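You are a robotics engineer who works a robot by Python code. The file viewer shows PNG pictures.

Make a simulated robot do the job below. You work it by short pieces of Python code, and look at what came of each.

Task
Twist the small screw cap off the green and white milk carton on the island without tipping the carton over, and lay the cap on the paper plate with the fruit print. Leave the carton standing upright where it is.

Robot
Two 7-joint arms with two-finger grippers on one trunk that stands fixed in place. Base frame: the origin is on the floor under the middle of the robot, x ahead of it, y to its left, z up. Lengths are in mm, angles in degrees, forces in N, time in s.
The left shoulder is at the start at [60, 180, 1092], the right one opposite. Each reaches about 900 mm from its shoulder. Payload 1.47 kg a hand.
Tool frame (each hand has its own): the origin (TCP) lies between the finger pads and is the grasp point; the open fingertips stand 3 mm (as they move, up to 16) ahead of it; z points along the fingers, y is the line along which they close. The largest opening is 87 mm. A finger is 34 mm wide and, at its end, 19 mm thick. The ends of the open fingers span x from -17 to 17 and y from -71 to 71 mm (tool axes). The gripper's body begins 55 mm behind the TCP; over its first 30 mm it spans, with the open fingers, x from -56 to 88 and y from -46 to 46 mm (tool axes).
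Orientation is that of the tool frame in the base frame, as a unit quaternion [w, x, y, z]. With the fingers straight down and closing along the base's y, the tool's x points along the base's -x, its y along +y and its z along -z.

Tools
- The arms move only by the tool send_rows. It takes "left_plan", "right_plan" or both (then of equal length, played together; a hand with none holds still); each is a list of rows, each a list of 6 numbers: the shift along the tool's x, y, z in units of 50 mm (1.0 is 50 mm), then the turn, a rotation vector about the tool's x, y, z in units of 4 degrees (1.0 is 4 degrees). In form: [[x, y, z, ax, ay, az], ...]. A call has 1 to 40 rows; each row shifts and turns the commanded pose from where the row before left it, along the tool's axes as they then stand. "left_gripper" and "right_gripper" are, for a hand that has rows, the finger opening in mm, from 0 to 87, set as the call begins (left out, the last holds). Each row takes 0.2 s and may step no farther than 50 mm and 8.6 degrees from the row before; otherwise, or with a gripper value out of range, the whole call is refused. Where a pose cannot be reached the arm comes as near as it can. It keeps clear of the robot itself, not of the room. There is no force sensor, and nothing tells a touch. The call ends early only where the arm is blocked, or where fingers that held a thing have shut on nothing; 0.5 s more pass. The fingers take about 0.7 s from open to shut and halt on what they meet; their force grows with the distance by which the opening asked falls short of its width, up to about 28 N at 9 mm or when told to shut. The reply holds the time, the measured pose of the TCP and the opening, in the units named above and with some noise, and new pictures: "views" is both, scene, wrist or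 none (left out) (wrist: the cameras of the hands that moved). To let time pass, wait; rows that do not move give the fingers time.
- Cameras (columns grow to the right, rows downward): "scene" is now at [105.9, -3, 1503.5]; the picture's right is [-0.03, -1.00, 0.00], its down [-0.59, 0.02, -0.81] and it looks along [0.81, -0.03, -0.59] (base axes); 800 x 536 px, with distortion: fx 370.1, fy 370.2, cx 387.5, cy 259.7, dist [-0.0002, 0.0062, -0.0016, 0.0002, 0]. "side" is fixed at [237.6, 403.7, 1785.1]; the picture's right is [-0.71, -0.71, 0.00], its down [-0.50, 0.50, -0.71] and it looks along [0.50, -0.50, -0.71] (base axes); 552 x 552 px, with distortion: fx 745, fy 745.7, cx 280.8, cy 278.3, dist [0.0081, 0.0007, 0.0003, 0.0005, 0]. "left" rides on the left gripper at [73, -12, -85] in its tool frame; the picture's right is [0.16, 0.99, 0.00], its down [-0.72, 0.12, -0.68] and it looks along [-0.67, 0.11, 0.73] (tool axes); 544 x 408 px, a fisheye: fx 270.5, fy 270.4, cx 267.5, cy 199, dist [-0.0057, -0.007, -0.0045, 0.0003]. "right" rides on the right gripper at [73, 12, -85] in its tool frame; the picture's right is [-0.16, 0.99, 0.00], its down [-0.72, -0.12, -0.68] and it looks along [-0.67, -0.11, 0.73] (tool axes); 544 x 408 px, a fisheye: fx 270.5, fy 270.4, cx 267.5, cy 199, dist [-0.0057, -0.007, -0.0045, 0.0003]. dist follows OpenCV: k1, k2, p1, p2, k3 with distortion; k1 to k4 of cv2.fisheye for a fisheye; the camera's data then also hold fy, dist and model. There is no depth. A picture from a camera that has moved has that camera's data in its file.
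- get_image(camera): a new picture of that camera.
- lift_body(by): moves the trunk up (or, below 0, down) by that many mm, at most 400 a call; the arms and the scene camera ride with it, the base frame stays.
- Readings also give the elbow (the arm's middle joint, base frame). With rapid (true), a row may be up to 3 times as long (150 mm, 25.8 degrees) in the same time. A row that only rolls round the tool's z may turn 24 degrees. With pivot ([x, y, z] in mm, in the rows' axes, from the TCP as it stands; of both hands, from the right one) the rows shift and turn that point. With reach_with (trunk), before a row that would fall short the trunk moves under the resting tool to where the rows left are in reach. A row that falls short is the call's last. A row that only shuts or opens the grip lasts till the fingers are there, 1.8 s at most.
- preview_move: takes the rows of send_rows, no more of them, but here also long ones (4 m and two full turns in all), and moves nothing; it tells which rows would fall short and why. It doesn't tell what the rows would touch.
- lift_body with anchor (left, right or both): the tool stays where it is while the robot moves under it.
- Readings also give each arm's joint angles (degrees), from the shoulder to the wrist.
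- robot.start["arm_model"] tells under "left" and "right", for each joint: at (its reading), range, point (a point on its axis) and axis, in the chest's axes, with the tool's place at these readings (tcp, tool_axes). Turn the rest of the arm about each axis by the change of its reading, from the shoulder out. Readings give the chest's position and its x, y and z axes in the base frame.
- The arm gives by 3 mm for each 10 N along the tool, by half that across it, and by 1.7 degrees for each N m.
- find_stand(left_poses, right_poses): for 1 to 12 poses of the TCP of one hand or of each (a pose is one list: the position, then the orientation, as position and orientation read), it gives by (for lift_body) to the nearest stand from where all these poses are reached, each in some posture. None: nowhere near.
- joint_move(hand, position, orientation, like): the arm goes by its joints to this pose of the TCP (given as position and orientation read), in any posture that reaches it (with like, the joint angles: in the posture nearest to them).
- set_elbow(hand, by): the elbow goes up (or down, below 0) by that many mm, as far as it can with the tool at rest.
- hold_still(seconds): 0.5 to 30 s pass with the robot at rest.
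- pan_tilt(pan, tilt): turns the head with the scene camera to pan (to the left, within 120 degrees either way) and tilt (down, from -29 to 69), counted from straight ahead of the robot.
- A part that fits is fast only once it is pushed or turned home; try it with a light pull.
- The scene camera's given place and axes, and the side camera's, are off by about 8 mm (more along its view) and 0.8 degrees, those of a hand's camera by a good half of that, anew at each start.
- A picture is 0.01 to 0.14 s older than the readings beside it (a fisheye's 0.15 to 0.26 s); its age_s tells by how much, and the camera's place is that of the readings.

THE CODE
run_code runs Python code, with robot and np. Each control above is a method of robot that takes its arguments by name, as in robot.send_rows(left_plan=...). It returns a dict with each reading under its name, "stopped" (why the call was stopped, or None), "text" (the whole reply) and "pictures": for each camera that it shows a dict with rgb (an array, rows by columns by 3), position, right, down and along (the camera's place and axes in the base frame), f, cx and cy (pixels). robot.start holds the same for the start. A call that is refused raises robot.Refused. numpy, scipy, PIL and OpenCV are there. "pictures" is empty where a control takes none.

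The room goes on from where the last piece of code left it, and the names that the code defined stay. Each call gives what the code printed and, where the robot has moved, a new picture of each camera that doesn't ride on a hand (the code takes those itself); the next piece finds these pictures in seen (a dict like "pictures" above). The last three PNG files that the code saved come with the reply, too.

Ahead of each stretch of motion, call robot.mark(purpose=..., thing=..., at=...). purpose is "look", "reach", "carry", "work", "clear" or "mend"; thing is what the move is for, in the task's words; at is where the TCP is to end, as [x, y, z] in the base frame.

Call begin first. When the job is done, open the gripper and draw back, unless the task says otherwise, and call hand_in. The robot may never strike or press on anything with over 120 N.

Request:
begin()

```text
The code runs in /workdir/runs/start0.
t: 0.0
left_position: [402.9, 233.1, 1379.6]
left_orientation: [0.0, 0.0, 1.0, 0.0]
left_grip_width: 86.9
left_joint angles: [-8.0, 0.3, 10.6, 77.9, -20.0, 107.4, 13.5]
left_elbow: [99.0, 290.6, 1439.9]
right_position: [520.2, -149.1, 1313.8]
right_orientation: [0.0, 0.0, 1.0, 0.001]
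right_grip_width: 86.8
right_joint angles: [-35.4, 20.2, -22.2, 69.3, -12.0, 96.7, 13.2]
right_elbow: [198.8, -217.7, 1427.7]
trunk travel left (down, up): [-92.0, 138.0]
chest position: [30.7, 0.5, 1092.9]
chest axes: [[1.0, -0.0002, 0.0], [0.0002, 1.0, 0.0], [0.0, 0.0, 1.0]]
head pan, tilt: [-1.8, 36.0]
at 0 s; pictures: scene, side
```

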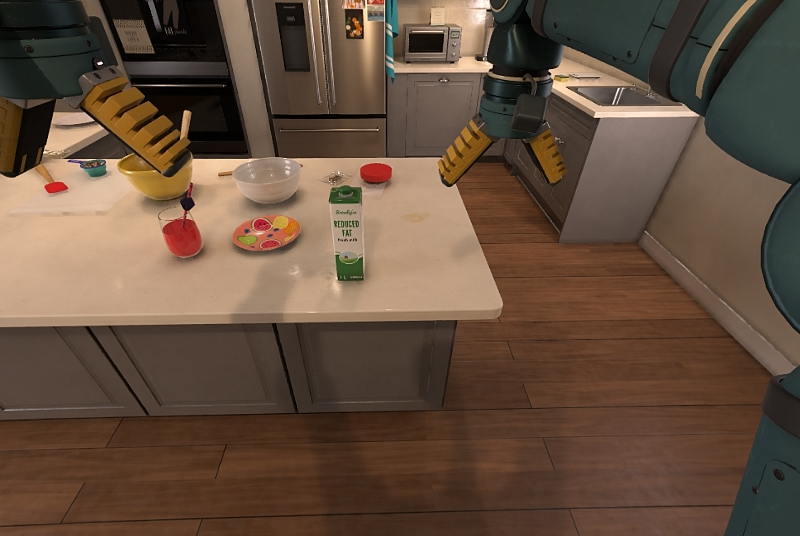

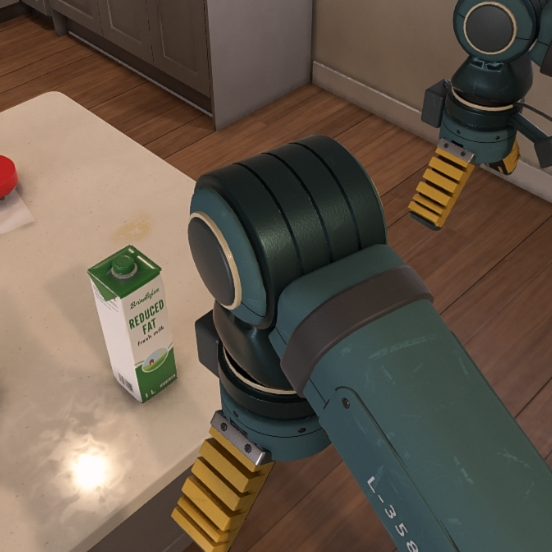

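```python
import cv2, json
from PIL import Image
S=robot.start
print(S.keys())
print(S['arm_model'])
P={}
for c in ['scene','side','left','right']:
    r=robot.get_image(camera=c)
    P[c]=r['pictures'][c]
    print(c,{k:v for k,v in P[c].items() if k!='rgb'})
def crop(p,x0,y0,x1,y1,s,name):
    im=Image.fromarray(p['rgb'] if isinstance(p,dict) else p).crop((x0,y0,x1,y1)).resize(((x1-x0)*s,(y1-y0)*s),Image.BICUBIC); im.save(name)
crop(P['scene'],210,160,400,300,6,'a.png')
crop(P['side'],60,225,210,415,6,'b.png')
Image.fromarray(np.hstack([P['left']['rgb'],P['right']['rgb']])).save('c.png')
```

```text
dict_keys(['stopped', 'text', 't', 'left_position', 'left_orientation', 'left_grip_width', 'left_joint angles', 'left_elbow', 'right_position', 'right_orientation', 'right_grip_width', 'right_joint angles', 'right_elbow', 'trunk travel left (down, up)', 'chest position', 'chest axes', 'head pan, tilt', 'pictures', 'arm_model'])
{'left': {'at': [-7.97, 0.32, 10.59, 77.87, -19.98, 107.4, 13.45], 'range': [[-129.0, 129.0], [-84.0, 118.0], [-147.0, 147.0], [2.0, 147.0], [-164.0, 164.0], [-115.0, 115.0], [-172.0, 172.0]], 'point': [[30.0, 122.9, -155.6], [30.0, 179.7, 0.0], [30.6, 217.1, 102.6], [67.6, 293.0, 345.9], [160.1, 284.0, 411.7], [372.2, 233.2, 480.1], [372.2, 233.2, 410.1]], 'axis': [[0.0, 0.3429, 0.9394], [0.1386, 0.9303, -0.3396], [-0.0056, -0.3422, -0.9396], [0.3182, 0.8902, -0.3261], [-0.928, 0.2222, -0.2991], [0.2329, 0.9725, 0.0], [0.0, 0.0, 1.0]], 'slides': [False, False, False, False, False, False, False], 'tcp': [372.2, 233.2, 287.7], 'tool_axes': [[-1.0, 0.0002, 0.0], [0.0002, 1.0, 0.0], [0.0, 0.0, -1.0]]}, 'right': {'at': [-35.39, 20.22, -22.19, 69.29, -12.0, 96.7, 13.19], 'range': [[-129.0, 129.0], [-84.0, 118.0], [-147.0, 147.0], [2.0, 147.0], [-164.0, 164.0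], [-115.0, 115.0], [-172.0, 172.0]], 'point': [[30.0, -122.9, -155.6], [30.0, -179.7, 0.0], [60.8, -194.3, 103.8], [167.4, -217.4, 337.1], [268.9, -201.6, 386.2], [489.8, -149.8, 413.0], [489.9, -149.7, 343.0]], 'axis': [[0.0, 0.3429, -0.9394], [-0.5791, 0.7658, 0.2796], [0.2818, -0.1338, 0.9501], [-0.2472, 0.9467, 0.2066], [0.9668, 0.2268, 0.1174], [-0.2284, 0.9736, 0.0001], [0.0007, 0.0003, -1.0]], 'slides': [False, False, False, False, False, False, False], 'tcp': [490.0, -149.7, 220.6], 'tool_axes': [[-1.0, -0.0003, -0.0007], [-0.0003, 1.0, 0.0003], [0.0007, 0.0003, -1.0]]}}
scene {'position': array([ 105.9,   -3. , 1503.5]), 'right': array([-0.031 , -0.9995,  0.    ]), 'down': array([-0.5881,  0.0183, -0.8086]), 'along': array([ 0.8082, -0.0251, -0.5884]), 'f': 370.1, 'cx': 387.5, 'cy': 259.7, 'fy': 370.2, 'dist': array([-0.0002,  0.0062, -0.0016,  0.0002,  0.    ]), 'model': 'radial', 'age_s': 0.084}
side {'position': array([ 237.6,  403.7, 1785.1]), 'right': array([-0.7073, -0.707 ,  0.    ]), 'down': array([-0.4992,  0.4994, -0.7081]), 'along': array([ 0.5006, -0.5008, -0.7061]), 'f': 745.0, 'cx': 280.8, 'cy': 278.3, 'fy': 745.7, 'dist': array([0.0081, 0.0007, 0.0003, 0.0005, 0.    ]), 'model': 'radial', 'age_s': 0.085}
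left {'position': array([ 328.7,  221.1, 1465.1]), 'right': array([-1.573e-01,  9.875e-01, -3.000e-04]), 'down': array([0.7246, 0.1157, 0.6794]), 'along': array([ 0.671 ,  0.1066, -0.7337]), 'f': 270.5, 'cx': 267.5, 'cy': 199.0, 'fy': 270.4, 'dist': array([-0.0057, -0.007 , -0.0045,  0.0003]), 'model': 'fisheye', 'age_s': 0.235}
right {'position': array([ 445.6, -136.8, 1397.7]), 'right': array([ 1.563e-01,  9.877e-01, -5.000e-04]), 'down': array([ 0.7231, -0.1142,  0.6812]), 'along': array([ 0.6728, -0.1069, -0.732 ]), 'f': 270.5, 'cx': 267.5, 'cy': 199.0, 'fy': 270.4, 'dist': array([-0.0057, -0.007 , -0.0045,  0.0003]), 'model': 'fisheye', 'age_s': 0.219}
at 0 s; pictures: a.png, b.png, c.png
```

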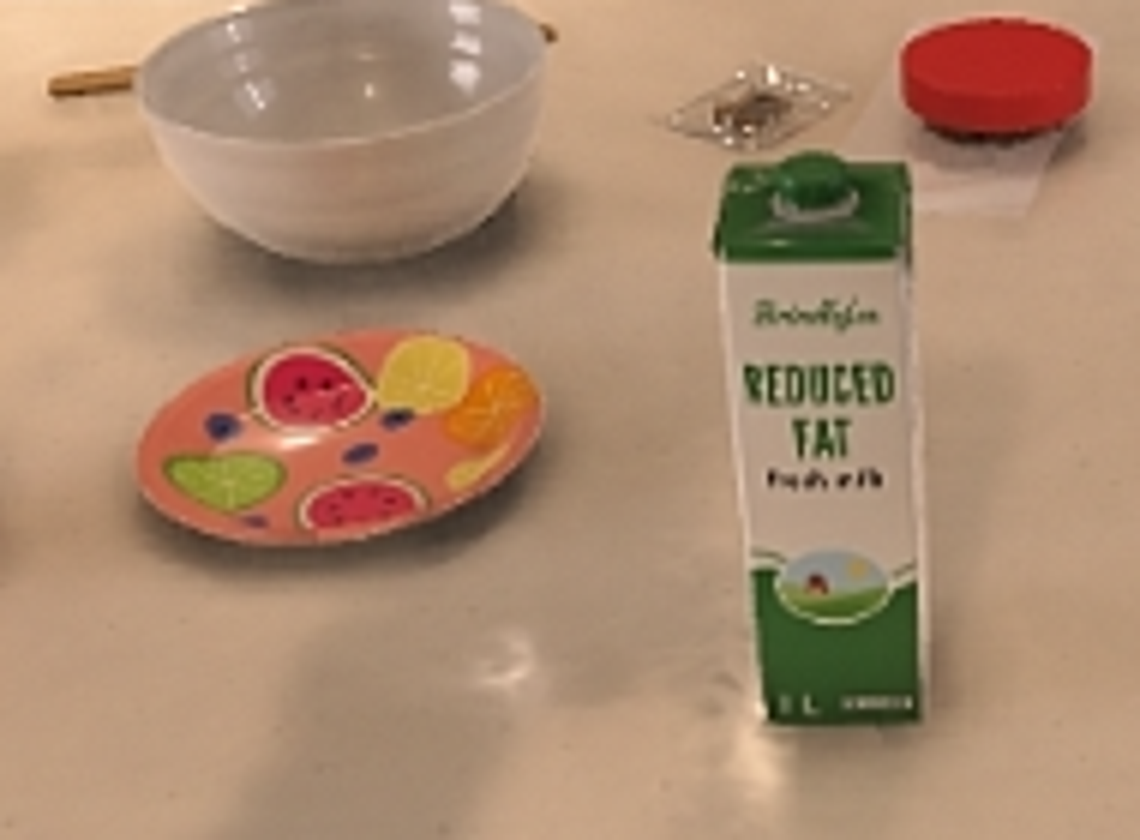

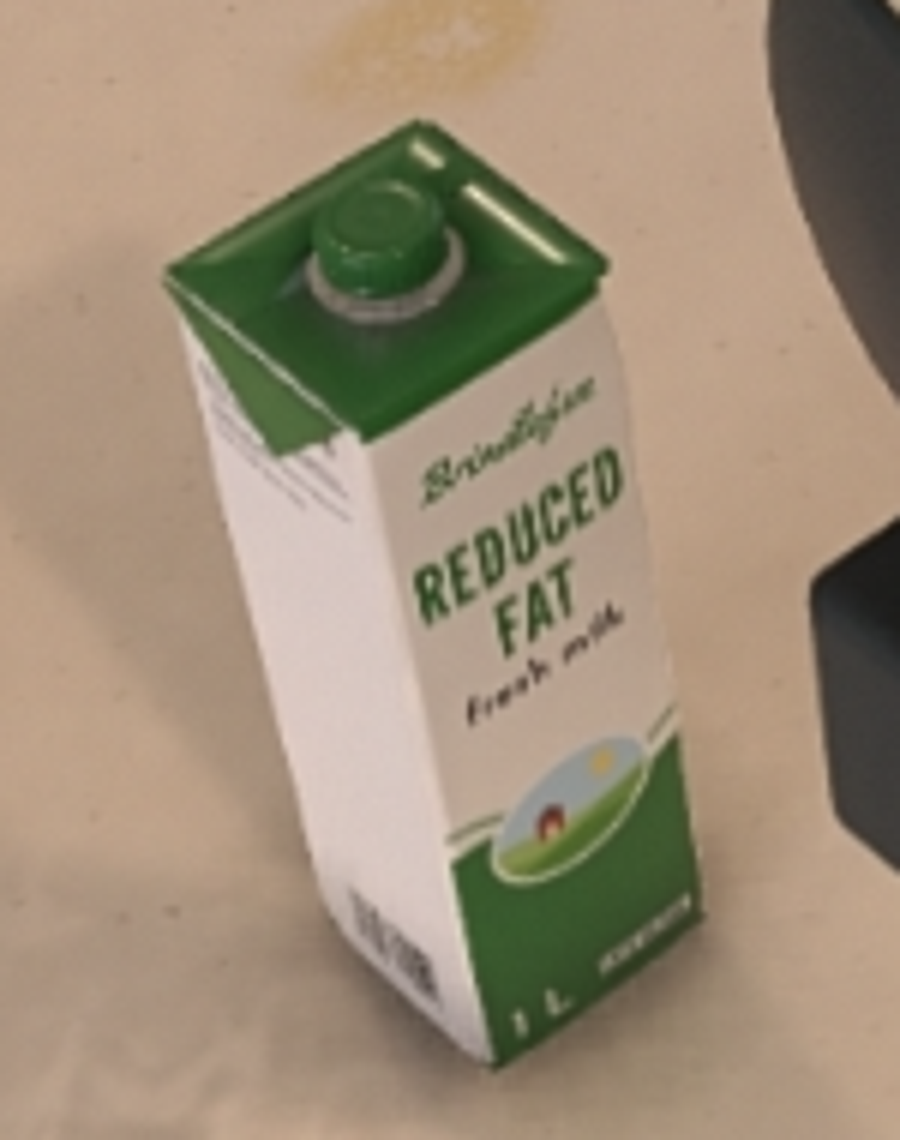

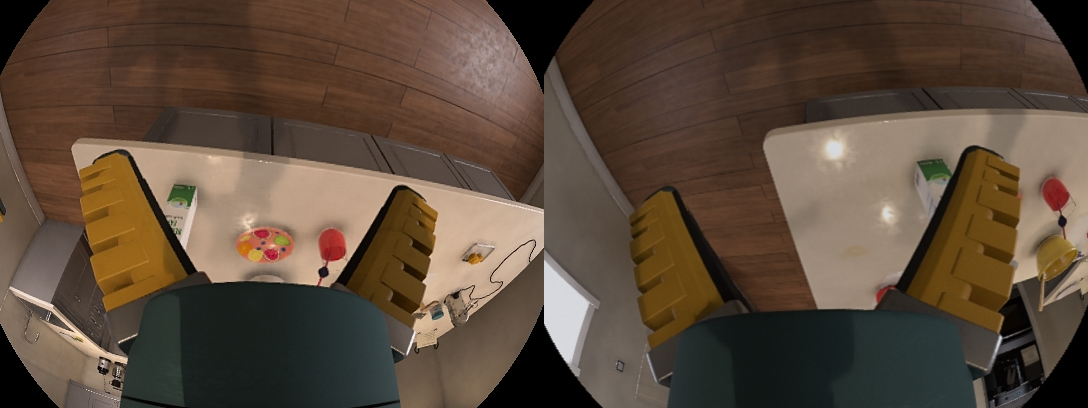

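```python
from scipy.spatial.transform import Rotation as R
def K(p): return np.array([[p['f'],0,p['cx']],[0,p['fy'],p['cy']],[0,0,1.]])
def Rc(p): return np.array([p['right'],p['down'],p['along']]).T
def ray(p,u,v):
    pts=np.array([[[u,v]]],float)
    if p['model']=='fisheye': n=cv2.fisheye.undistortPoints(pts,K(p),np.array(p['dist'],float))[0,0]
    else: n=cv2.undistortPoints(pts,K(p),np.array(p['dist'],float))[0,0]
    d=Rc(p)@np.array([n[0],n[1],1]); return np.array(p['position'],float),d/np.linalg.norm(d)
def proj(p,X):
    X=np.atleast_2d(np.array(X,float)); c=(X-p['position'])@Rc(p)
    if p['model']=='fisheye': return cv2.fisheye.projectPoints(c[None],np.zeros(3),np.zeros(3),K(p),np.array(p['dist'],float))[0][0]
    return cv2.projectPoints(c,np.zeros(3),np.zeros(3),K(p),np.array(p['dist'],float))[0][:,0]
def tri(*rs):
    A=np.zeros((3,3));b=np.zeros(3)
    for o,d in rs:
        M=np.eye(3)-np.outer(d,d);A+=M;b+=M@o
    X=np.linalg.solve(A,b)
    return X,[round(float(np.linalg.norm(np.cross(X-o,d))),1) for o,d in rs]
def onz(r,z): o,d=r; return o+d*(z-o[2])/d[2]
np.set_printoptions(precision=2,suppress=True)
A=lambda u,v:ray(P['scene'],210+(u+.5)/6-.5,160+(v+.5)/6-.5)
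B=lambda u,v:ray(P['side'],60+(u+.5)/6-.5,225+(v+.5)/6-.5)
for n,a,b in [('bot FL',(765,724),(495,1070)),('bot FR',(922,722),(705,920)),('top FL',(715,250),(363,430)),('top FR',(910,248),(607,265)),('top BL',(730,166),(167,272)),('top BR',(905,163),(420,121)),('cap',(814,170),(378,215))]:
    print(n,*tri(A(*a),B(*b)))
print('corner', tri(ray(P['scene'],501,311),ray(P['side'],53,93)))
print('stain', tri(ray(P['scene'],415,217),ray(P['side'],132,229)))
crop(P['left'],140,160,360,300,5,'a.png')
crop(P['right'],340,130,544,260,5,'b.png')
```

```text
bot FL [815.22 101.71 923.25] [4.0, 4.0]
bot FR [816.06  37.69 921.48] [4.6, 4.6]
top FL [ 811.93  101.13 1141.29] [3.4, 3.4]
top FR [ 819.63   33.51 1136.44] [4.2, 4.2]
top BL [ 877.56  102.26 1141.98] [4.2, 4.2]
top BR [ 878.3    36.85 1141.76] [4.4, 4.4]
cap [ 848.51   67.92 1153.92] [3.7, 3.7]
corner (array([-379.26,  460.25, 2093.77]), [219.6, 219.6])
stain (array([1131.91, -118.93,  917.08]), [5.5, 5.5])
at 0 s; pictures: a.png, b.png
```

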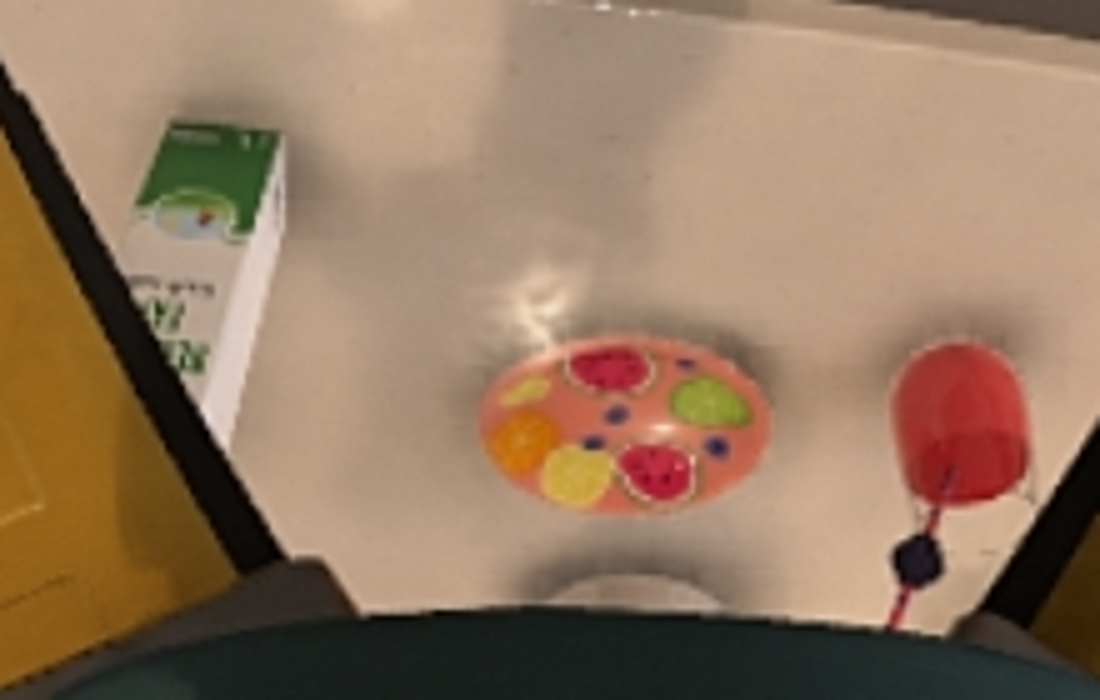

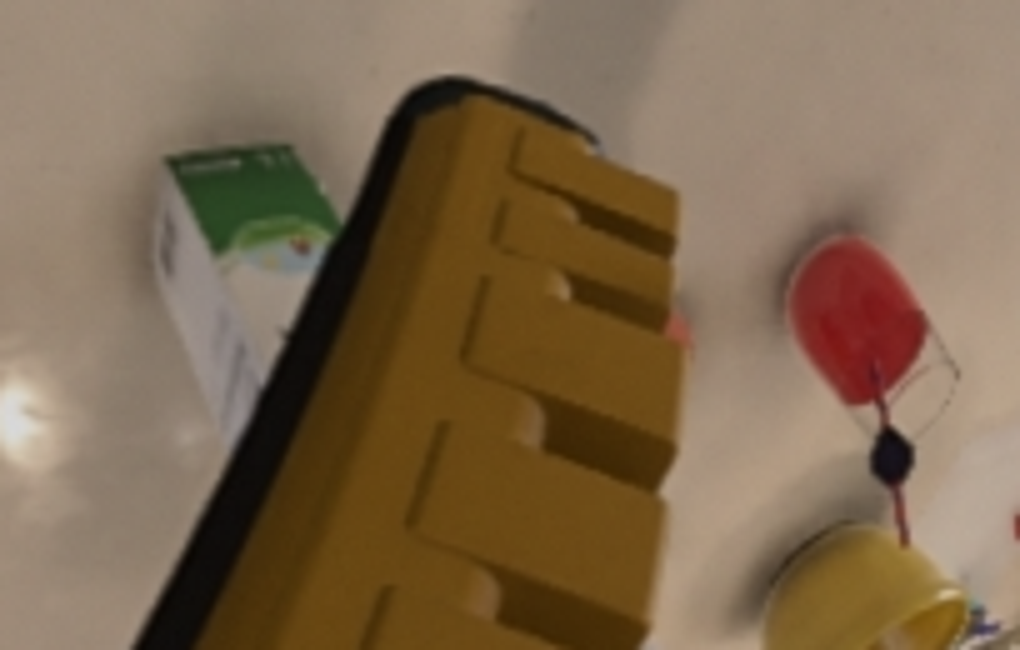

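```python
C=lambda u,v:ray(P['left'],140+(u+.5)/5-.5,160+(v+.5)/5-.5)
D=lambda u,v:ray(P['right'],340+(u+.5)/5-.5,130+(v+.5)/5-.5)
print('FL',tri(A(765,724),B(495,1070),C(281,131),D(291,145)), tri(C(281,131),D(291,145)))
print('FR',tri(A(922,722),B(705,920),C(171,121),D(163,158)), tri(C(171,121),D(163,158)))
print('berry',tri(A(360,453),C(616,414)), onz(A(360,453),925), onz(C(616,414),925))
for a in [(137,460),(545,405),(400,330),(290,546),(340,438)]: print(onz(A(*a),938))
print('glass', onz(ray(P['scene'],186,252),922))
print('edge', onz(ray(P['scene'],186,315),922), onz(ray(P['scene'],480,310),922))
def quat(Rm): 
    q=R.from_matrix(Rm).as_quat(); return [q[3],q[0],q[1],q[2]]
def mat(q): return R.from_quat([q[1],q[2],q[3],q[0]]).as_matrix()
for hand in ['left','right']:
  for x in [700,750,800,848]:
    try:
        r=robot.find_stand(**{hand+'_poses':[[x,68,1150,0,0,1,0]]}); print(hand,x,r['text'])
    except Exception as e: print(e)
```

```text
FL (array([805.15, 103.5 , 928.98]), [7.5, 4.2, 2.5, 5.0]) (array([800.01, 104.2 , 929.65]), [1.0, 1.0])
FR (array([807.  ,  40.65, 927.1 ]), [7.9, 3.5, 1.6, 5.0]) (array([803.14,  42.25, 927.22]), [1.6, 1.6])
berry (array([1016.14,  311.45,  929.63]), [5.9, 5.9]) [1033.05  313.    925.  ] [1013.79  314.65  925.  ]
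[1009.01  410.03  938.  ]
[1054.03  224.88  938.  ]
[1131.91  312.1   938.  ]
[934.71 319.64 938.  ]
[1026.08  318.55  938.  ]
glass [956.87 524.22 922.  ]
edge [709.77 424.72 922.  ] [ 705.75 -229.87  922.  ]
left 700 by: 100.0
left 750 by: None
left 800 by: None
left 848 by: None
right 700 by: None
right 750 by: None
right 800 by: None
right 848 by: None
at 0 s; pictures: scene, side
```

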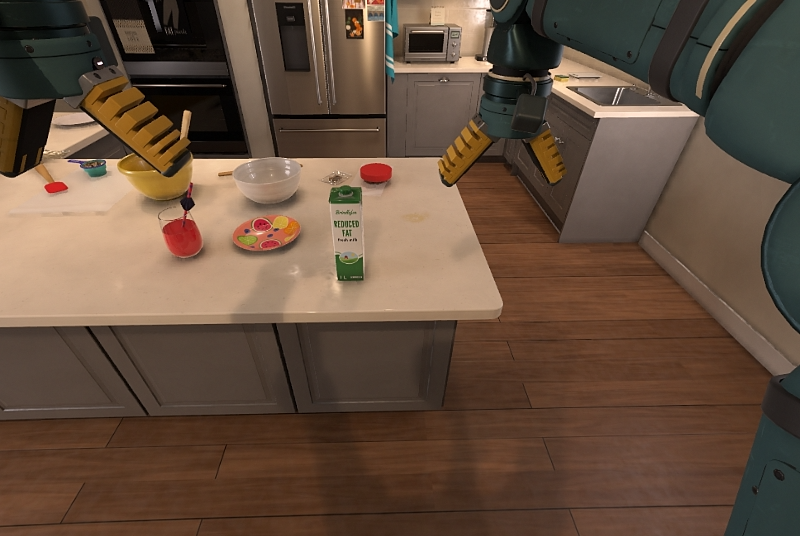

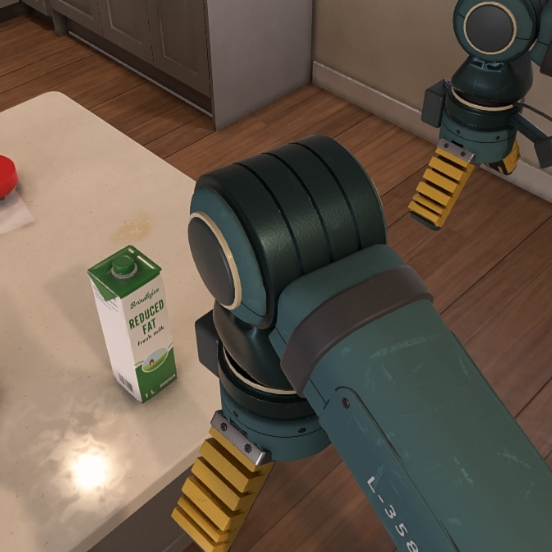

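```python
def ori(yaw,pitch,roll=0):
    # fingers point along heading yaw, pitched down; tool x (camera side) up at roll 0
    y,p=np.radians([yaw,pitch])
    z=np.array([np.cos(y)*np.cos(p),np.sin(y)*np.cos(p),-np.sin(p)])
    x=np.array([np.cos(y)*np.sin(p),np.sin(y)*np.sin(p),np.cos(p)])
    M=np.array([x,np.cross(z,x),z]).T
    return M@R.from_euler('z',roll,degrees=True).as_matrix()
def fs(hand,p,M):
    return robot.find_stand(**{hand+'_poses':[list(map(float,p))+list(map(float,quat(M)))]})['text']
for pitch in [0,15,30,45]:
    out=[]
    for d in [830,850,860,870,880,890,900,920,960]:
        p=[60.7+d*np.cos(np.radians(8)),180+d*np.sin(np.radians(8)),950]
        out.append((d,fs('left',p,ori(8,pitch)),fs('left',p,ori(8,pitch,180))))
    print(pitch,out)
```

```text
0 [(830, 'by: 0.0', 'by: 0.0'), (850, 'by: None', 'by: None'), (860, 'by: None', 'by: None'), (870, 'by: None', 'by: None'), (880, 'by: None', 'by: None'), (890, 'by: None', 'by: None'), (900, 'by: None', 'by: None'), (920, 'by: None', 'by: None'), (960, 'by: None', 'by: None')]
15 [(830, 'by: 0.0', 'by: 0.0'), (850, 'by: None', 'by: None'), (860, 'by: None', 'by: None'), (870, 'by: None', 'by: None'), (880, 'by: None', 'by: None'), (890, 'by: None', 'by: None'), (900, 'by: None', 'by: None'), (920, 'by: None', 'by: None'), (960, 'by: None', 'by: None')]
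30 [(830, 'by: 0.0', 'by: 0.0'), (850, 'by: None', 'by: None'), (860, 'by: None', 'by: None'), (870, 'by: None', 'by: None'), (880, 'by: None', 'by: None'), (890, 'by: None', 'by: None'), (900, 'by: None', 'by: None'), (920, 'by: None', 'by: None'), (960, 'by: None', 'by: None')]
45 [(830, 'by: None', 'by: None'), (850, 'by: None', 'by: None'), (860, 'by: None', 'by: None'), (870, 'by: None', 'by: None'), (880, 'by: None', 'by: None'), (890, 'by: None', 'by: None'), (900, 'by: None', 'by: None'), (920, 'by: None', 'by: None'), (960, 'by: None', 'by: None')]
at 0 s; pictures: scene, side
```

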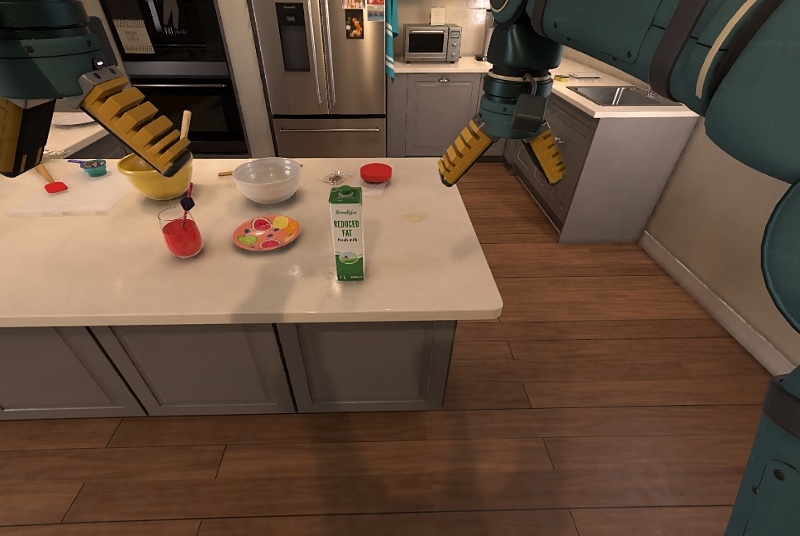

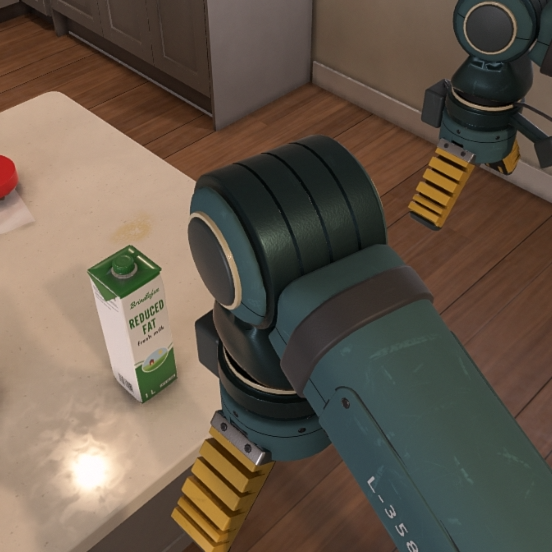

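```python
AM=S['arm_model']
def fk(hand,q,chest=np.array([30.7,0.5,1092.9]),full=False):
    m=AM[hand]; Rt=np.eye(3); t=np.zeros(3); pts=[]
    for i in range(7):
        a=np.array(m['axis'][i]); p=np.array(m['point'][i]); pts.append(Rt@p+t+chest)
        Ri=R.from_rotvec(a/np.linalg.norm(a)*np.radians(q[i]-m['at'][i])).as_matrix()
        t=Rt@(p-Ri@p)+t; Rt=Rt@Ri
    X=Rt@np.array(m['tcp'])+t+chest; M=Rt@np.array(m['tool_axes']).T
    return (X,M,np.array(pts)) if full else (X,M)
for e in [2,5,10,13,15,20,25,30,40,50]:
    q=list(AM['left']['at']); q[3]=e
    X,M,pts=fk('left',q,full=True); print(e,np.linalg.norm(pts[5]-pts[1]))
def row(p0,M0,p1,M1):
    return list(map(float,np.r_[M0.T@(np.array(p1)-p0)/50, R.from_matrix(M0.T@M1).as_rotvec(degrees=True)/4]))
pL=np.array(S['left_position']);ML=mat(S['left_orientation'])
pR=np.array(S['right_position']);MR=mat(S['right_orientation'])
for pitch in [15,30]:
  for roll in [0,180]:
    M1=ori(8,pitch,roll); u=np.array([np.cos(np.radians(8)),np.sin(np.radians(8)),0]); p1=np.array([60.7,180,950])+780*u
    rows=[row(pL,ML,p1,M1)]+[row(p1,M1,p1+10*u,M1)]*14
    r=robot.preview_move(left_plan=rows); print(pitch,roll,r['text']); 
print(r.keys())
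```

```text
2 701.2866916115904
5 702.6919438175486
10 703.9651775630798
13 704.0869486417528
15 703.9004559271852
20 702.497902686356
25 699.7602001970583
30 695.6925845538894
40 683.6012656789646
50 666.3164374580534
15 0 left hand would fall short: row 12, 13, 14, 15 (row 12: the arm is stretched; short by 8.0 mm and 0.0 degrees; no clear posture reaches the last pose from here; with reach_with the robot looks for a place from which the rows are in reach)
15 180 left hand would fall short: row 12, 13, 14, 15 (row 12: the arm is stretched; short by 8.0 mm and 0.0 degrees; no clear posture reaches the last pose from here; with reach_with the robot looks for a place from which the rows are in reach)
30 0 left hand would fall short: row 11, 12, 13, 14, 15 (row 11: the arm is stretched; short by 12.0 mm and 0.0 degrees; no clear posture reaches the last pose from here; with reach_with the robot looks for a place from which the rows are in reach)
30 180 left hand would fall short: row 11, 12, 13, 14, 15 (row 11: the arm is stretched; short by 12.0 mm and 0.0 degrees; no clear posture reaches the last pose from here; with reach_with the robot looks for a place from which the rows are in reach)
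dict_keys(['stopped', 'text', 'left hand would fall short', 'pictures'])
at 0 s; pictures: scene, side
```

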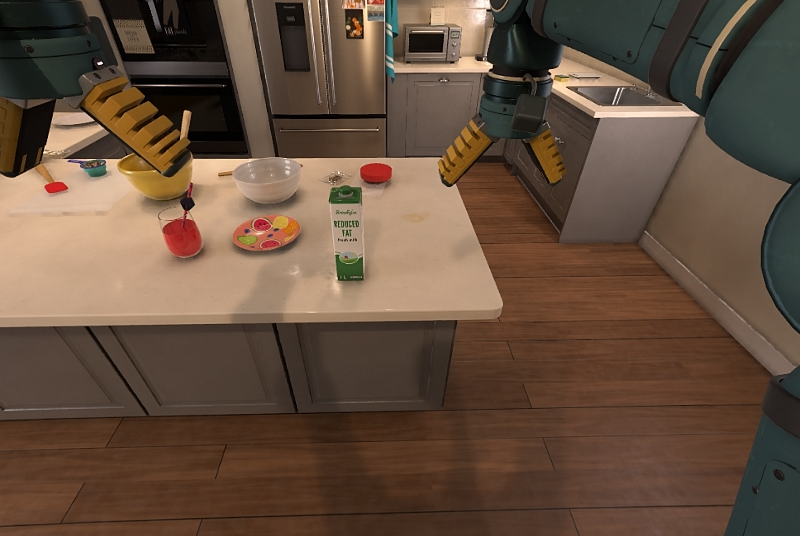

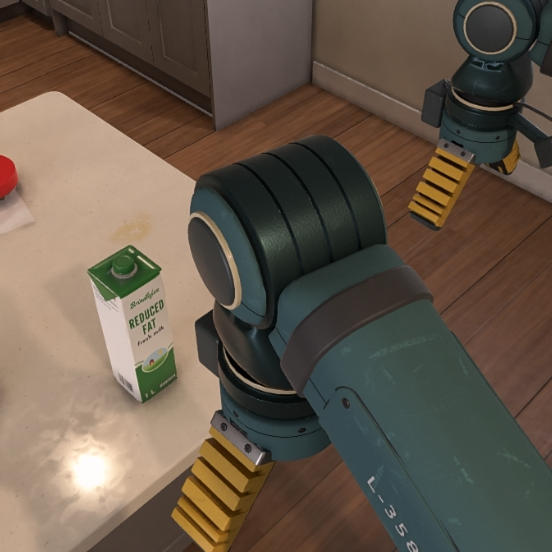

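```python
crop(P['scene'],420,0,600,200,5,'a.png')
crop(P['scene'],0,0,220,200,5,'b.png')
crop(P['side'],390,0,552,250,4,'c.png')
for n,pp,MM in [('L',pL,ML),('R',pR,MR)]:
  for loc in [(0,0,0),(0,43.5,0),(0,-43.5,0),(17,43.5,3),(17,-43.5,3),(17,71,3),(17,-71,3),(0,0,-55)]:
    print(n,loc,proj(P['scene'],pp+MM@loc),proj(P['side'],pp+MM@loc),proj(P['left' if n=='L' else 'right'],pp+MM@loc))
```

```text
L (0, 0, 0) [[ 91.02 174.42]] [[286.89 474.39]] [[267.98 192.03]]
L (0, 43.5, 0) [[ 36.37 174.73]] [[234.21 521.8 ]] [[361.94 203.59]]
L (0, -43.5, 0) [[144.8 174. ]] [[334.74 431.35]] [[166.78 180.24]]
L (17, 43.5, 3) [[ 22.53 186.95]] [[254.55 544.09]] [[374.46 170.41]]
L (17, -43.5, 3) [[135.64 186.1 ]] [[354.56 450.32]] [[165.95 142.46]]
L (17, 71, 3) [[-14.25 187.12]] [[218.51 577.91]] [[422.86 179.69]]
L (17, -71, 3) [[170.68 185.75]] [[382.43 424.22]] [[106.8  138.06]]
L (0, 0, -55) [[ 54.98 103.59]] [[287.44 422.74]] [[268.14 317.38]]
R (0, 0, 0) [[497.11 183.13]] [[470.38 195.43]] [[266.43 194.68]]
R (0, 43.5, 0) [[461.51 183.57]] [[444.57 215.13]] [[368.56 183.05]]
R (0, -43.5, 0) [[532.55 182.67]] [[494.74 176.84]] [[171.97 205.83]]
R (17, 43.5, 3) [[463.97 192.02]] [[458.43 225.52]] [[369.62 145.1 ]]
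R (17, -43.5, 3) [[536.93 191.06]] [[508.24 186.33]] [[159.27 172.61]]
R (17, 71, 3) [[440.76 192.32]] [[441.43 238.91]] [[429.39 140.69]]
R (17, -71, 3) [[559.86 190.74]] [[522.84 174.84]] [[110.84 181.61]]
R (0, 0, -55) [[505.77 137.64]] [[480.83 150.04]] [[265.49 322.2 ]]
at 0 s; pictures: a.png, b.png, c.png
```

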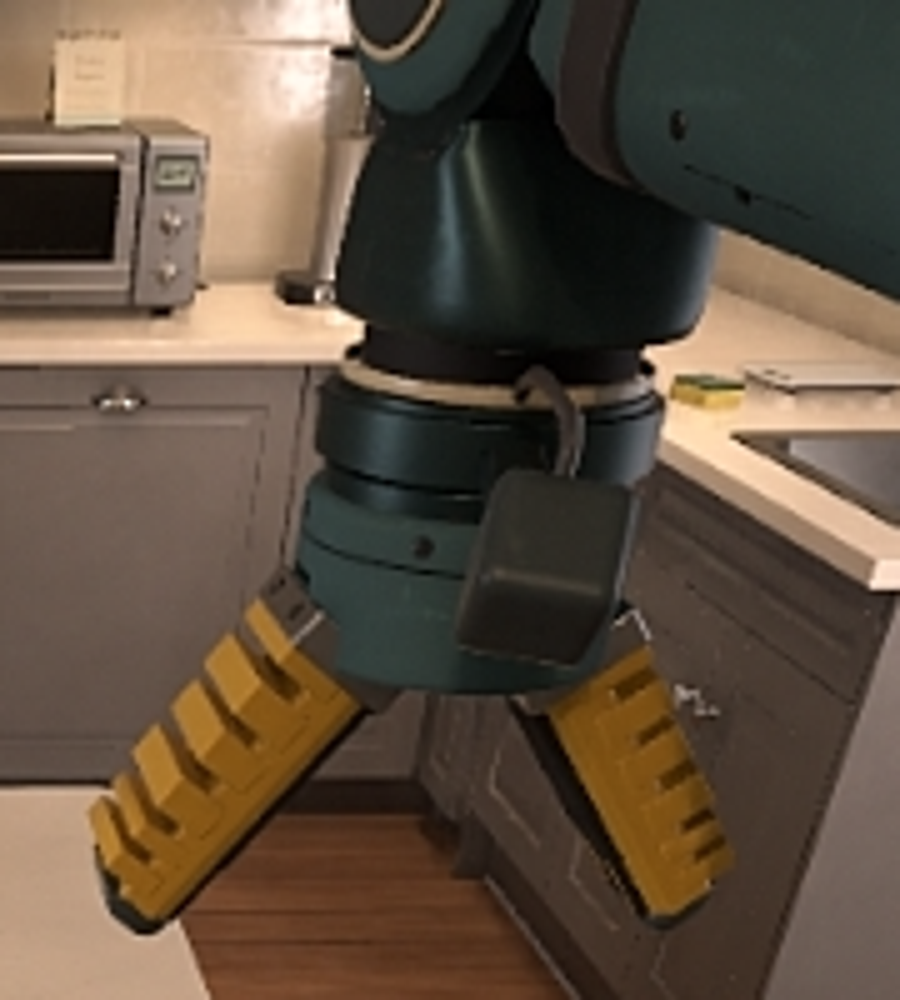

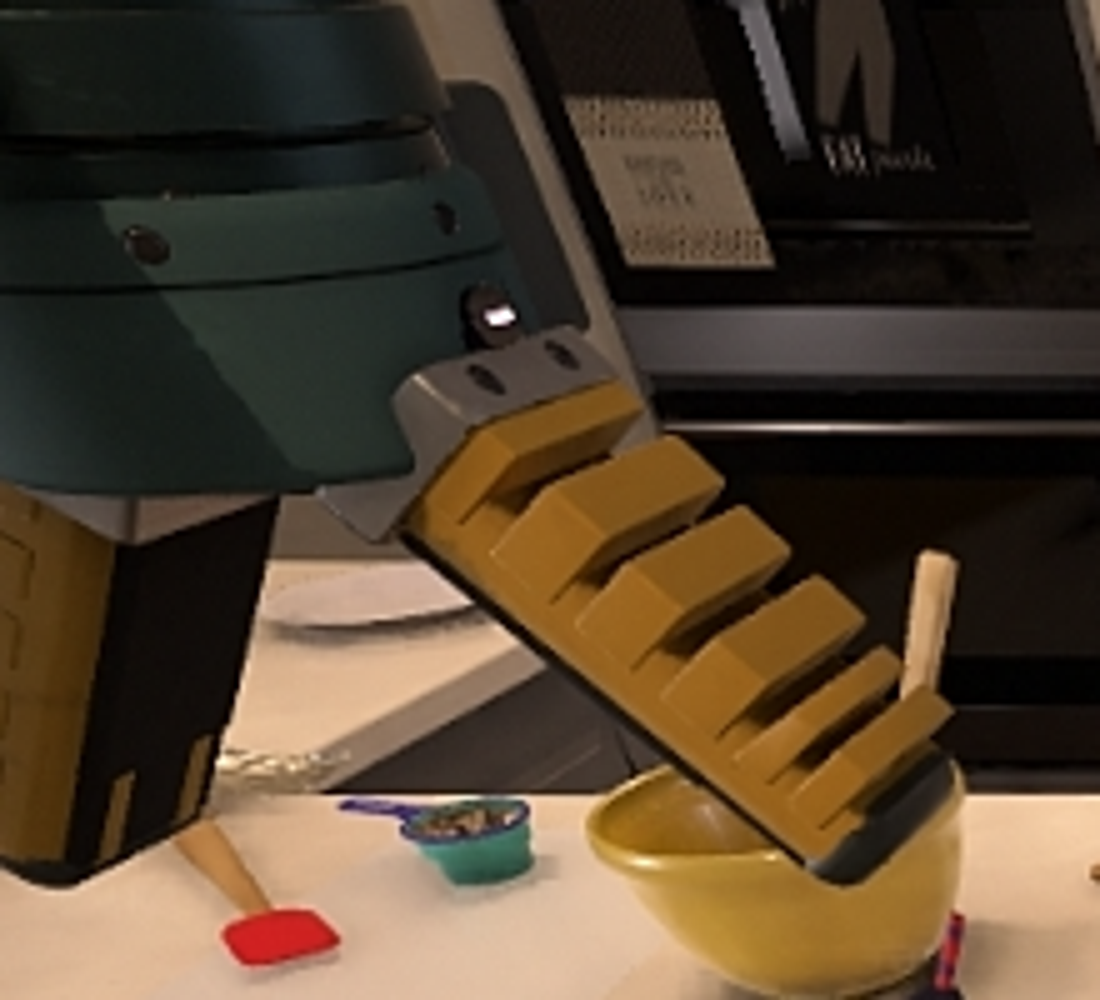

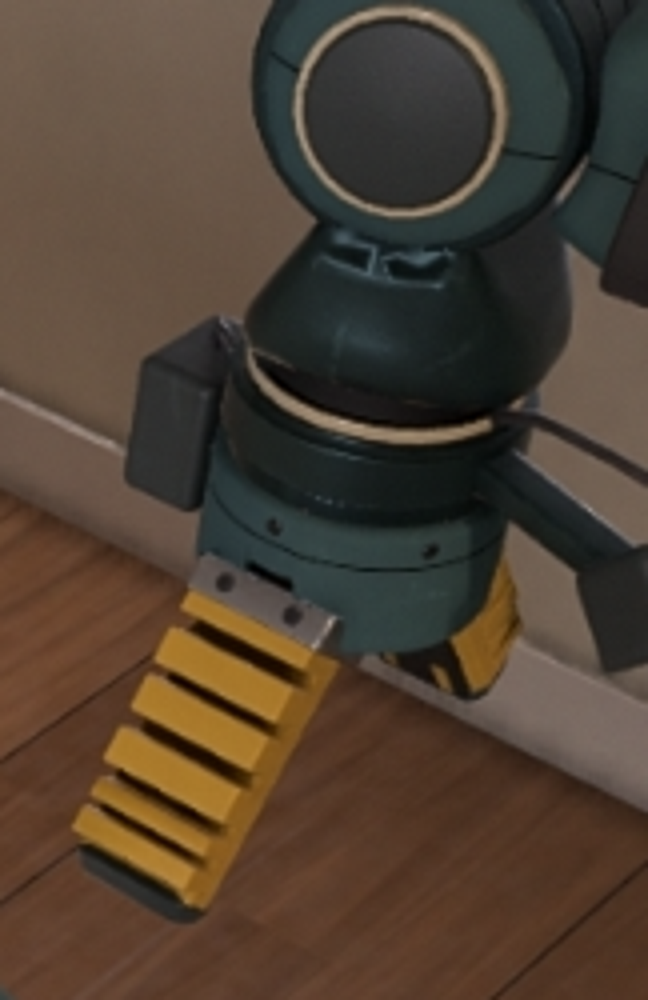

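```python
crop(P['left'],60,130,460,370,3,'a.png')
crop(P['right'],70,130,490,390,3,'b.png')
def toolray(p,pp,MM,u,v):
    o,d=ray(p,u,v); return MM.T@(o-pp),MM.T@d
def onx(r,x): o,d=r; return o+d*(x-o[0])/d[0]
for uv in [(128,155),(160,215),(192,272),(395,189),(370,240),(345,285)]:
    print(uv,onx(toolray(P['left'],pL,ML,*uv),17))
```

```text
(128, 155) [ 17.   -55.72  -7.73]
(160, 215) [ 17.   -34.05 -34.99]
(192, 272) [ 17.   -21.36 -52.05]
(395, 189) [17.   49.77 -7.98]
(370, 240) [ 17.    29.24 -36.18]
(345, 285) [ 17.    17.49 -52.38]
at 0 s; pictures: a.png, b.png
```

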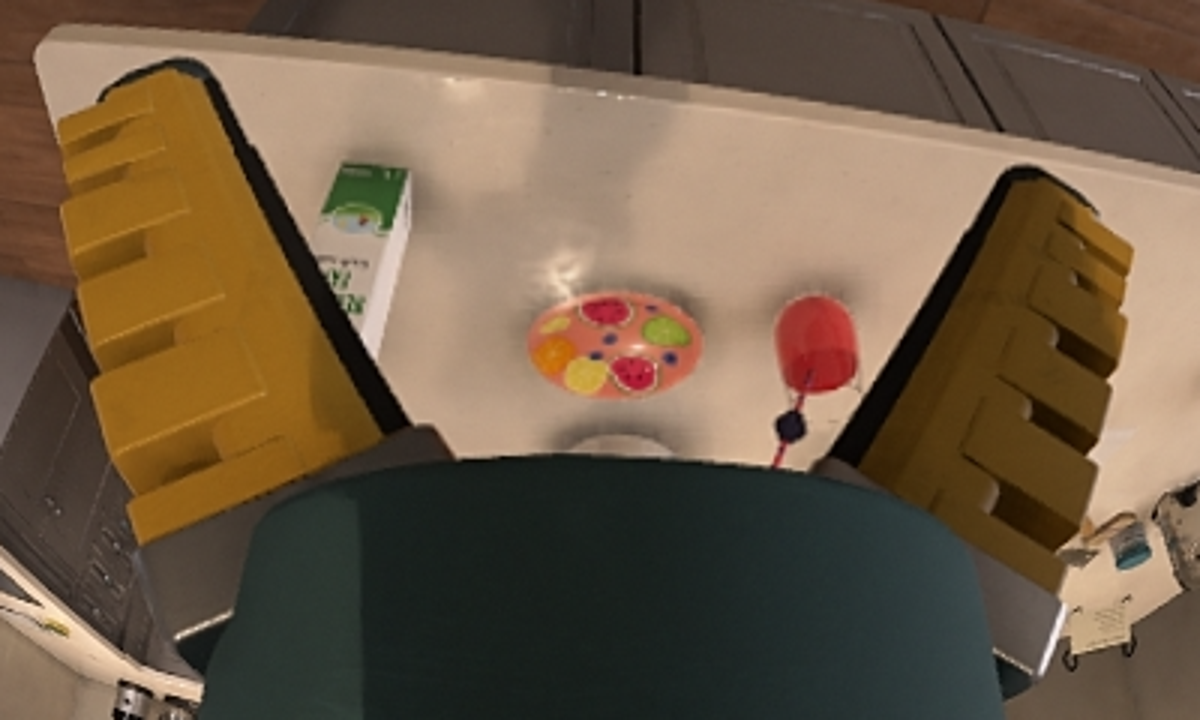

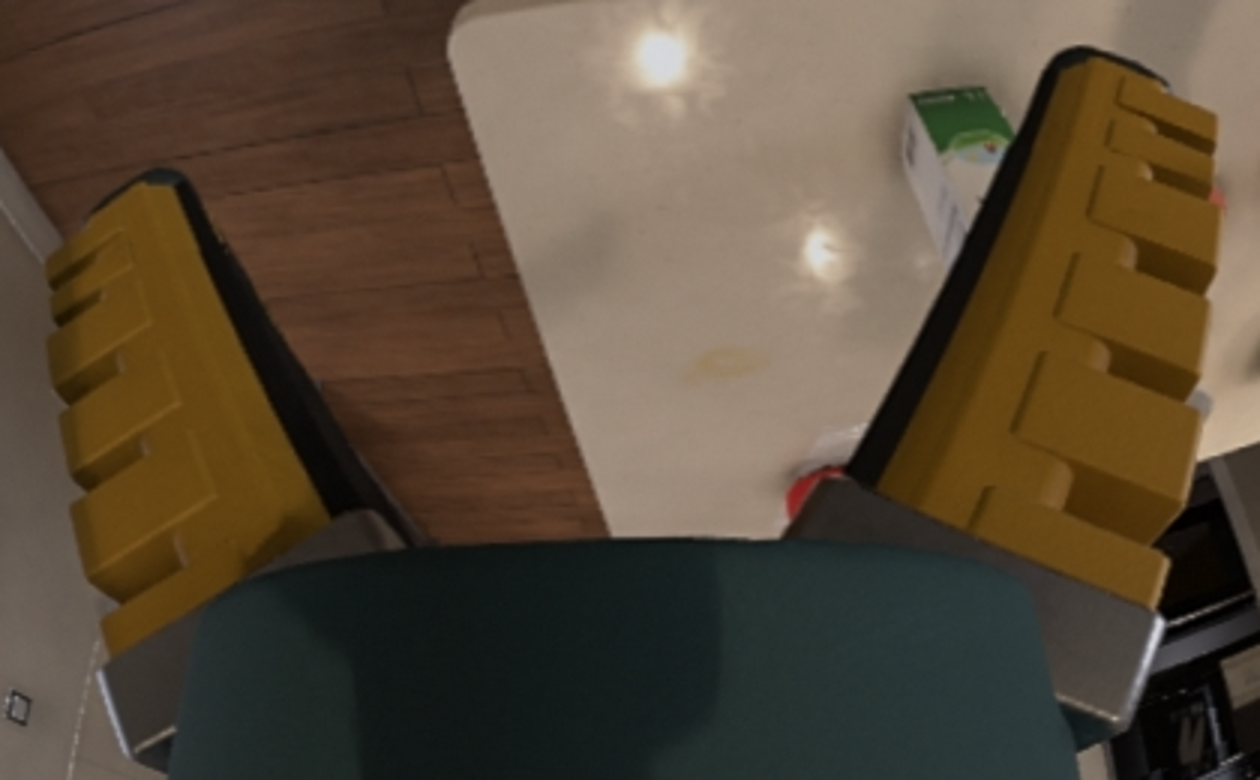

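```python
from scipy.optimize import least_squares
CH=np.array([30.7,0.5,1092.9])
def swivel(hand,q,chest=CH):
    X,M,pts=fk(hand,q,chest,True); s,e,w=pts[1],pts[3],pts[5]
    n=(w-s)/np.linalg.norm(w-s); up=np.array([0,0,1.])-n*n[2]; up/=np.linalg.norm(up); out=np.cross(up,n)*(1 if hand=='left' else -1)
    return np.degrees(np.arctan2((e-s)@out,(e-s)@up))
def ik(hand,p,M,q0,sw=None,chest=CH,w=0.003):
    rg=np.array(AM[hand]['range']); lo=rg[:,0].copy(); lo[3]=12.5
    q0=np.clip(q0,lo+1e-3,rg[:,1]-1e-3)
    def f(q):
        X,Mq=fk(hand,q,chest)
        r=[X-p,3*R.from_matrix(M.T@Mq).as_rotvec(degrees=True),w*(q-q0)]
        if sw is not None: r.append([0.2*((swivel(hand,q,chest)-sw+180)%360-180)])
        return np.concatenate(r)
    s=least_squares(f,q0,bounds=(lo,rg[:,1])); return s.x,np.linalg.norm(s.fun[:6])
rng=np.random.default_rng(0)
def iks(hand,p,M,sw,n=8):
    out=[]; rg=np.array(AM[hand]['range'])
    for i in range(n):
        q,e=ik(hand,np.array(p,float),M,rng.uniform(rg[:,0],rg[:,1])*.7,sw)
        if e<.5 and abs((swivel(hand,q)-sw+180)%360-180)<5 and not any(np.abs(q-o).max()<5 for o in out): out.append(q)
    return out
print('sw now',swivel('left',AM['left']['at']),swivel('right',AM['right']['at']))
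for sw in [45,90,120,150]:
    for h in [-53,-8,37]:
        print('L',sw,h,[q.round() for q in iks('left',[835,70,1162],ori(h,28),sw)])
for sw in [0,45,90,135]:
    for roll in [0,180]:
        print('R',sw,roll,[q.round() for q in iks('right',[810,70,1030],ori(2,0,roll),sw)])
```

```text
sw now 33.8810544375751 16.10839124424263
L 45 -53 [array([  5.,  62.,  27.,  34.,   8.,  50., 117.])]
L 45 -8 [array([  3.,  52.,  32.,  64.,  89., -29.,  55.])]
L 45 37 [array([-14.,  69.,  28.,  34.,  77., -71.,  79.]), array([ -14.,   69.,   28.,   34., -103.,   71., -101.])]
L 90 -53 [array([ 14.,  72.,  74.,  34., -45.,  54., 134.]), array([ 14.,  72.,  74.,  34., 135., -54., -46.])]
L 90 -8 [array([ 18.,  70.,  78.,  64.,  59., -52.,  45.]), array([  18.,   70.,   78.,   64., -121.,   52., -135.])]
L 90 37 [array([ -6.,  79.,  73.,  34.,  35., -82.,  71.])]
L 120 -53 [array([ 14.,  80., 103.,  34., -76.,  62., 139.])]
L 120 -8 [array([ 18.,  86., 104.,  64.,  40., -65.,  32.])]
L 120 37 [array([ -6.,  87., 102.,  34.,   8., -85.,  62.])]
L 150 -53 [array([  10.,   87.,  131.,   34., -105.,   71.,  139.]), array([ 10.,  87., 131.,  34.,  75., -71., -41.])]
L 150 -8 [array([  11.,   99.,  130.,   64., -159.,   73., -163.]), array([ 11.,  99., 130.,  64.,  21., -73.,  17.])]
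L 150 37 [array([ -9.,  94., 131.,  34., -20., -84.,  54.])]
R 0 0 [array([ -31.,   71.,  -19.,   72., -150.,   48.,  -21.]), array([-31.,  71., -19.,  72.,  30., -48., 159.])]
R 0 180 [array([-31.,  71., -19.,  72.,  30., -48., -21.]), array([ -31.,   71.,  -19.,   72., -150.,   48.,  159.])]
R 45 0 [array([ -5.,  72.,  27.,  72.,  13., -58., 127.])]
R 45 180 [array([ -5.,  72.,  27.,  72.,  13., -58., -53.])]
R 90 0 [array([ 12.,  91.,  67.,  72.,  -6., -59.,  95.])]
R 90 180 [array([ 12.,  91.,  67.,  72.,  -6., -59., -85.])]
R 135 0 []
R 135 180 [array([  14.,  116.,  104.,   72.,  -25.,  -52., -116.]), array([ 14., 116., 104.,  72., 155.,  52.,  64.])]
at 0 s; pictures: none, as the robot has not moved
```

```python
def avg(cam,n=4):
    ps=[robot.get_image(camera=cam) for i in range(n)]
    p=dict(ps[-1]['pictures'][cam]); p['rgb']=np.mean([x['pictures'][cam]['rgb'] for x in ps],0).round().astype(np.uint8)
    for k in ['position','right','down','along']: p[k]=np.mean([x['pictures'][cam][k] for x in ps],0)
    return p
V0={c:avg(c,6) for c in ['scene','side','left','right']}
p1=np.array([715,235,1190.]);M1=ori(-8,18)
q,e=ik('left',p1,M1,np.array([25,70,78,75,50,-55,45.]),85); print(q,e)
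q0=np.array(S['left_joint angles'])
for s in np.linspace(0,1,9):
    X,M,pts=fk('left',q0+s*(q-q0),full=True); print(X.round(),pts[3].round())
robot.mark(purpose='reach',thing='screw cap of the milk carton',at=p1.tolist())
r=robot.joint_move(hand='left',position=p1.tolist(),orientation=[float(x) for x in quat(M1)],like=q.tolist()); print(r['text'])
last=r
V1={c:avg(c,6) for c in ['scene','side','left']}
crop(V1['left'],0,0,544,408,2,'a.png')
```

```text
[ 54.9   57.43  88.64 100.75  53.42 -43.    57.6 ] 0.00015706691092278667
[ 403.  234. 1381.] [  98.  293. 1439.]
[ 478.  155. 1333.] [ 143.  290. 1432.]
[ 536.   84. 1297.] [ 185.  296. 1417.]
[ 584.   32. 1279.] [ 223.  312. 1394.]
[ 630.   13. 1275.] [ 253.  335. 1363.]
[ 674.   30. 1274.] [ 273.  363. 1328.]
[ 709.   81. 1262.] [ 283.  396. 1287.]
[ 726.  155. 1233.] [ 282.  430. 1243.]
[ 715.  235. 1190.] [ 268.  463. 1197.]
t: 4.3
left_position: [715.2, 234.6, 1189.0]
left_orientation: [0.04, 0.807, -0.057, 0.586]
left_grip_width: 86.9
left_joint angles: [54.7, 55.5, 86.7, 100.5, 53.7, -41.3, 59.3]
left_elbow: [264.6, 460.3, 1210.2]
right_position: [520.1, -149.0, 1313.7]
right_orientation: [0.0, 0.0, 1.0, 0.001]
right_grip_width: 86.8
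right_joint angles: [-35.4, 20.2, -22.2, 69.5, -12.0, 96.6, 13.2]
right_elbow: [196.6, -217.9, 1429.2]
trunk travel left (down, up): [-92.0, 138.0]
chest position: [30.9, 0.4, 1093.7]
chest axes: [[1.0, 0.0, 0.0001], [0.0, 1.0, 0.0], [-0.0001, 0.0, 1.0]]
head pan, tilt: [-1.8, 36.0]
at 4 s; pictures: scene, side, a.png
```

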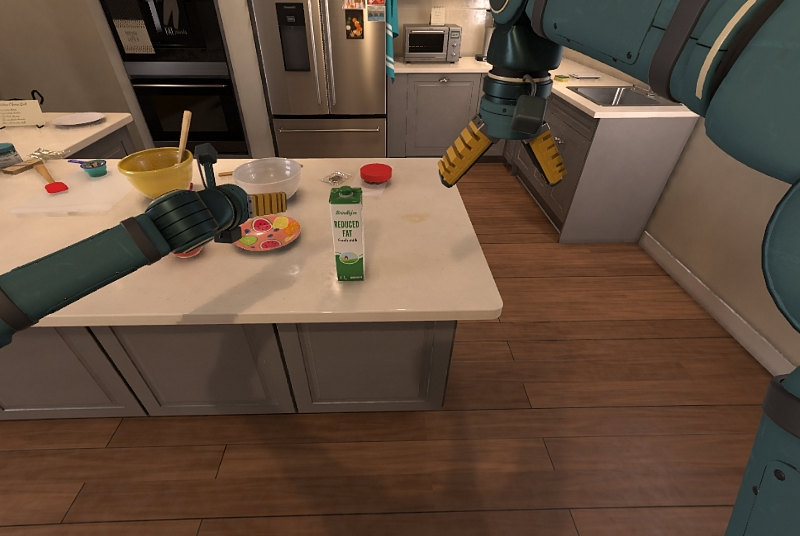

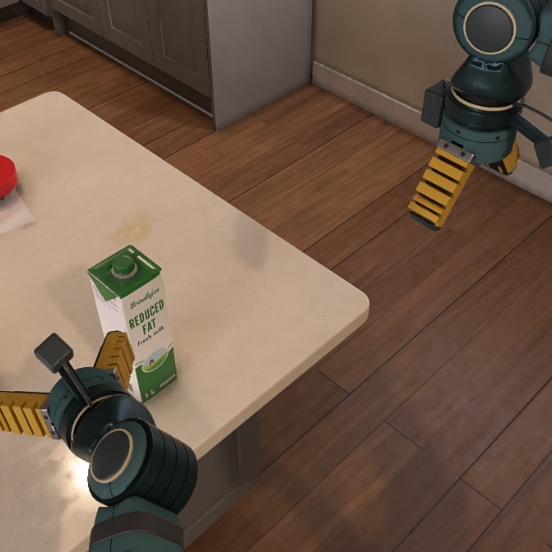

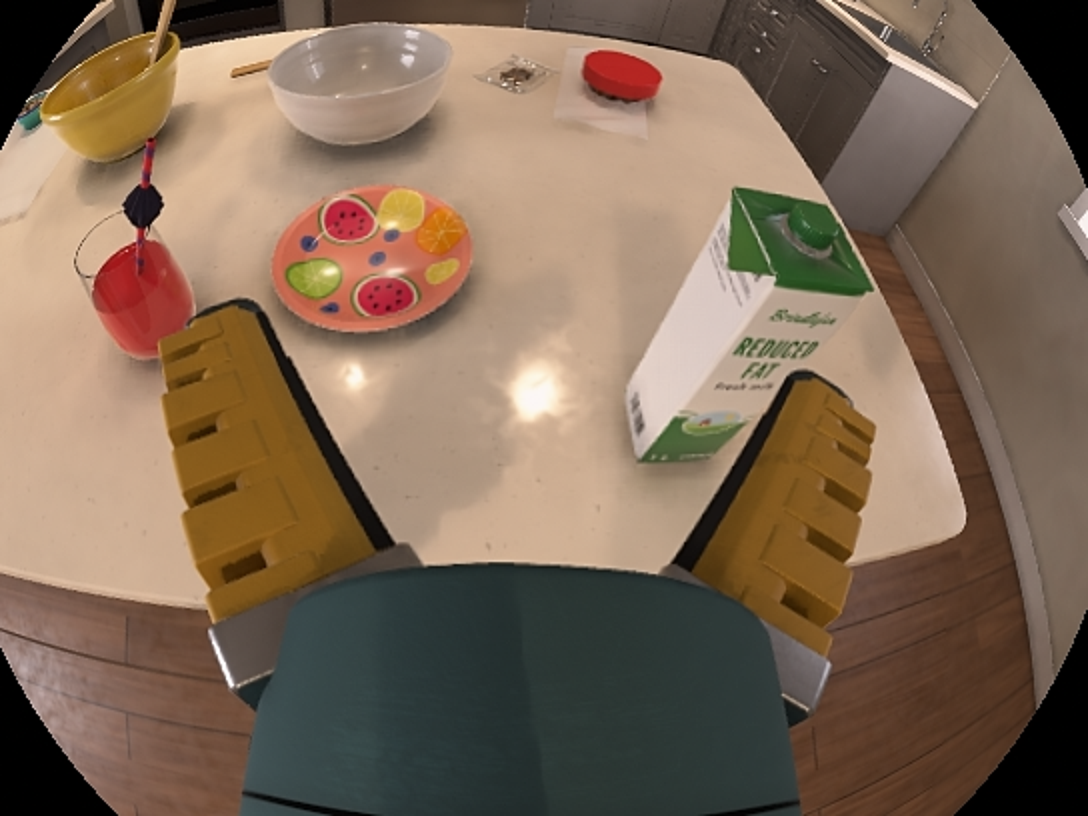

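```python
crop(V1['left'],300,80,450,240,7,'a.png')
crop(V1['left'],125,80,245,175,9,'b.png')
crop(V0['left'],230,220,300,270,15,'c.png')
```

```text
at 4 s; pictures: a.png, b.png, c.png
```

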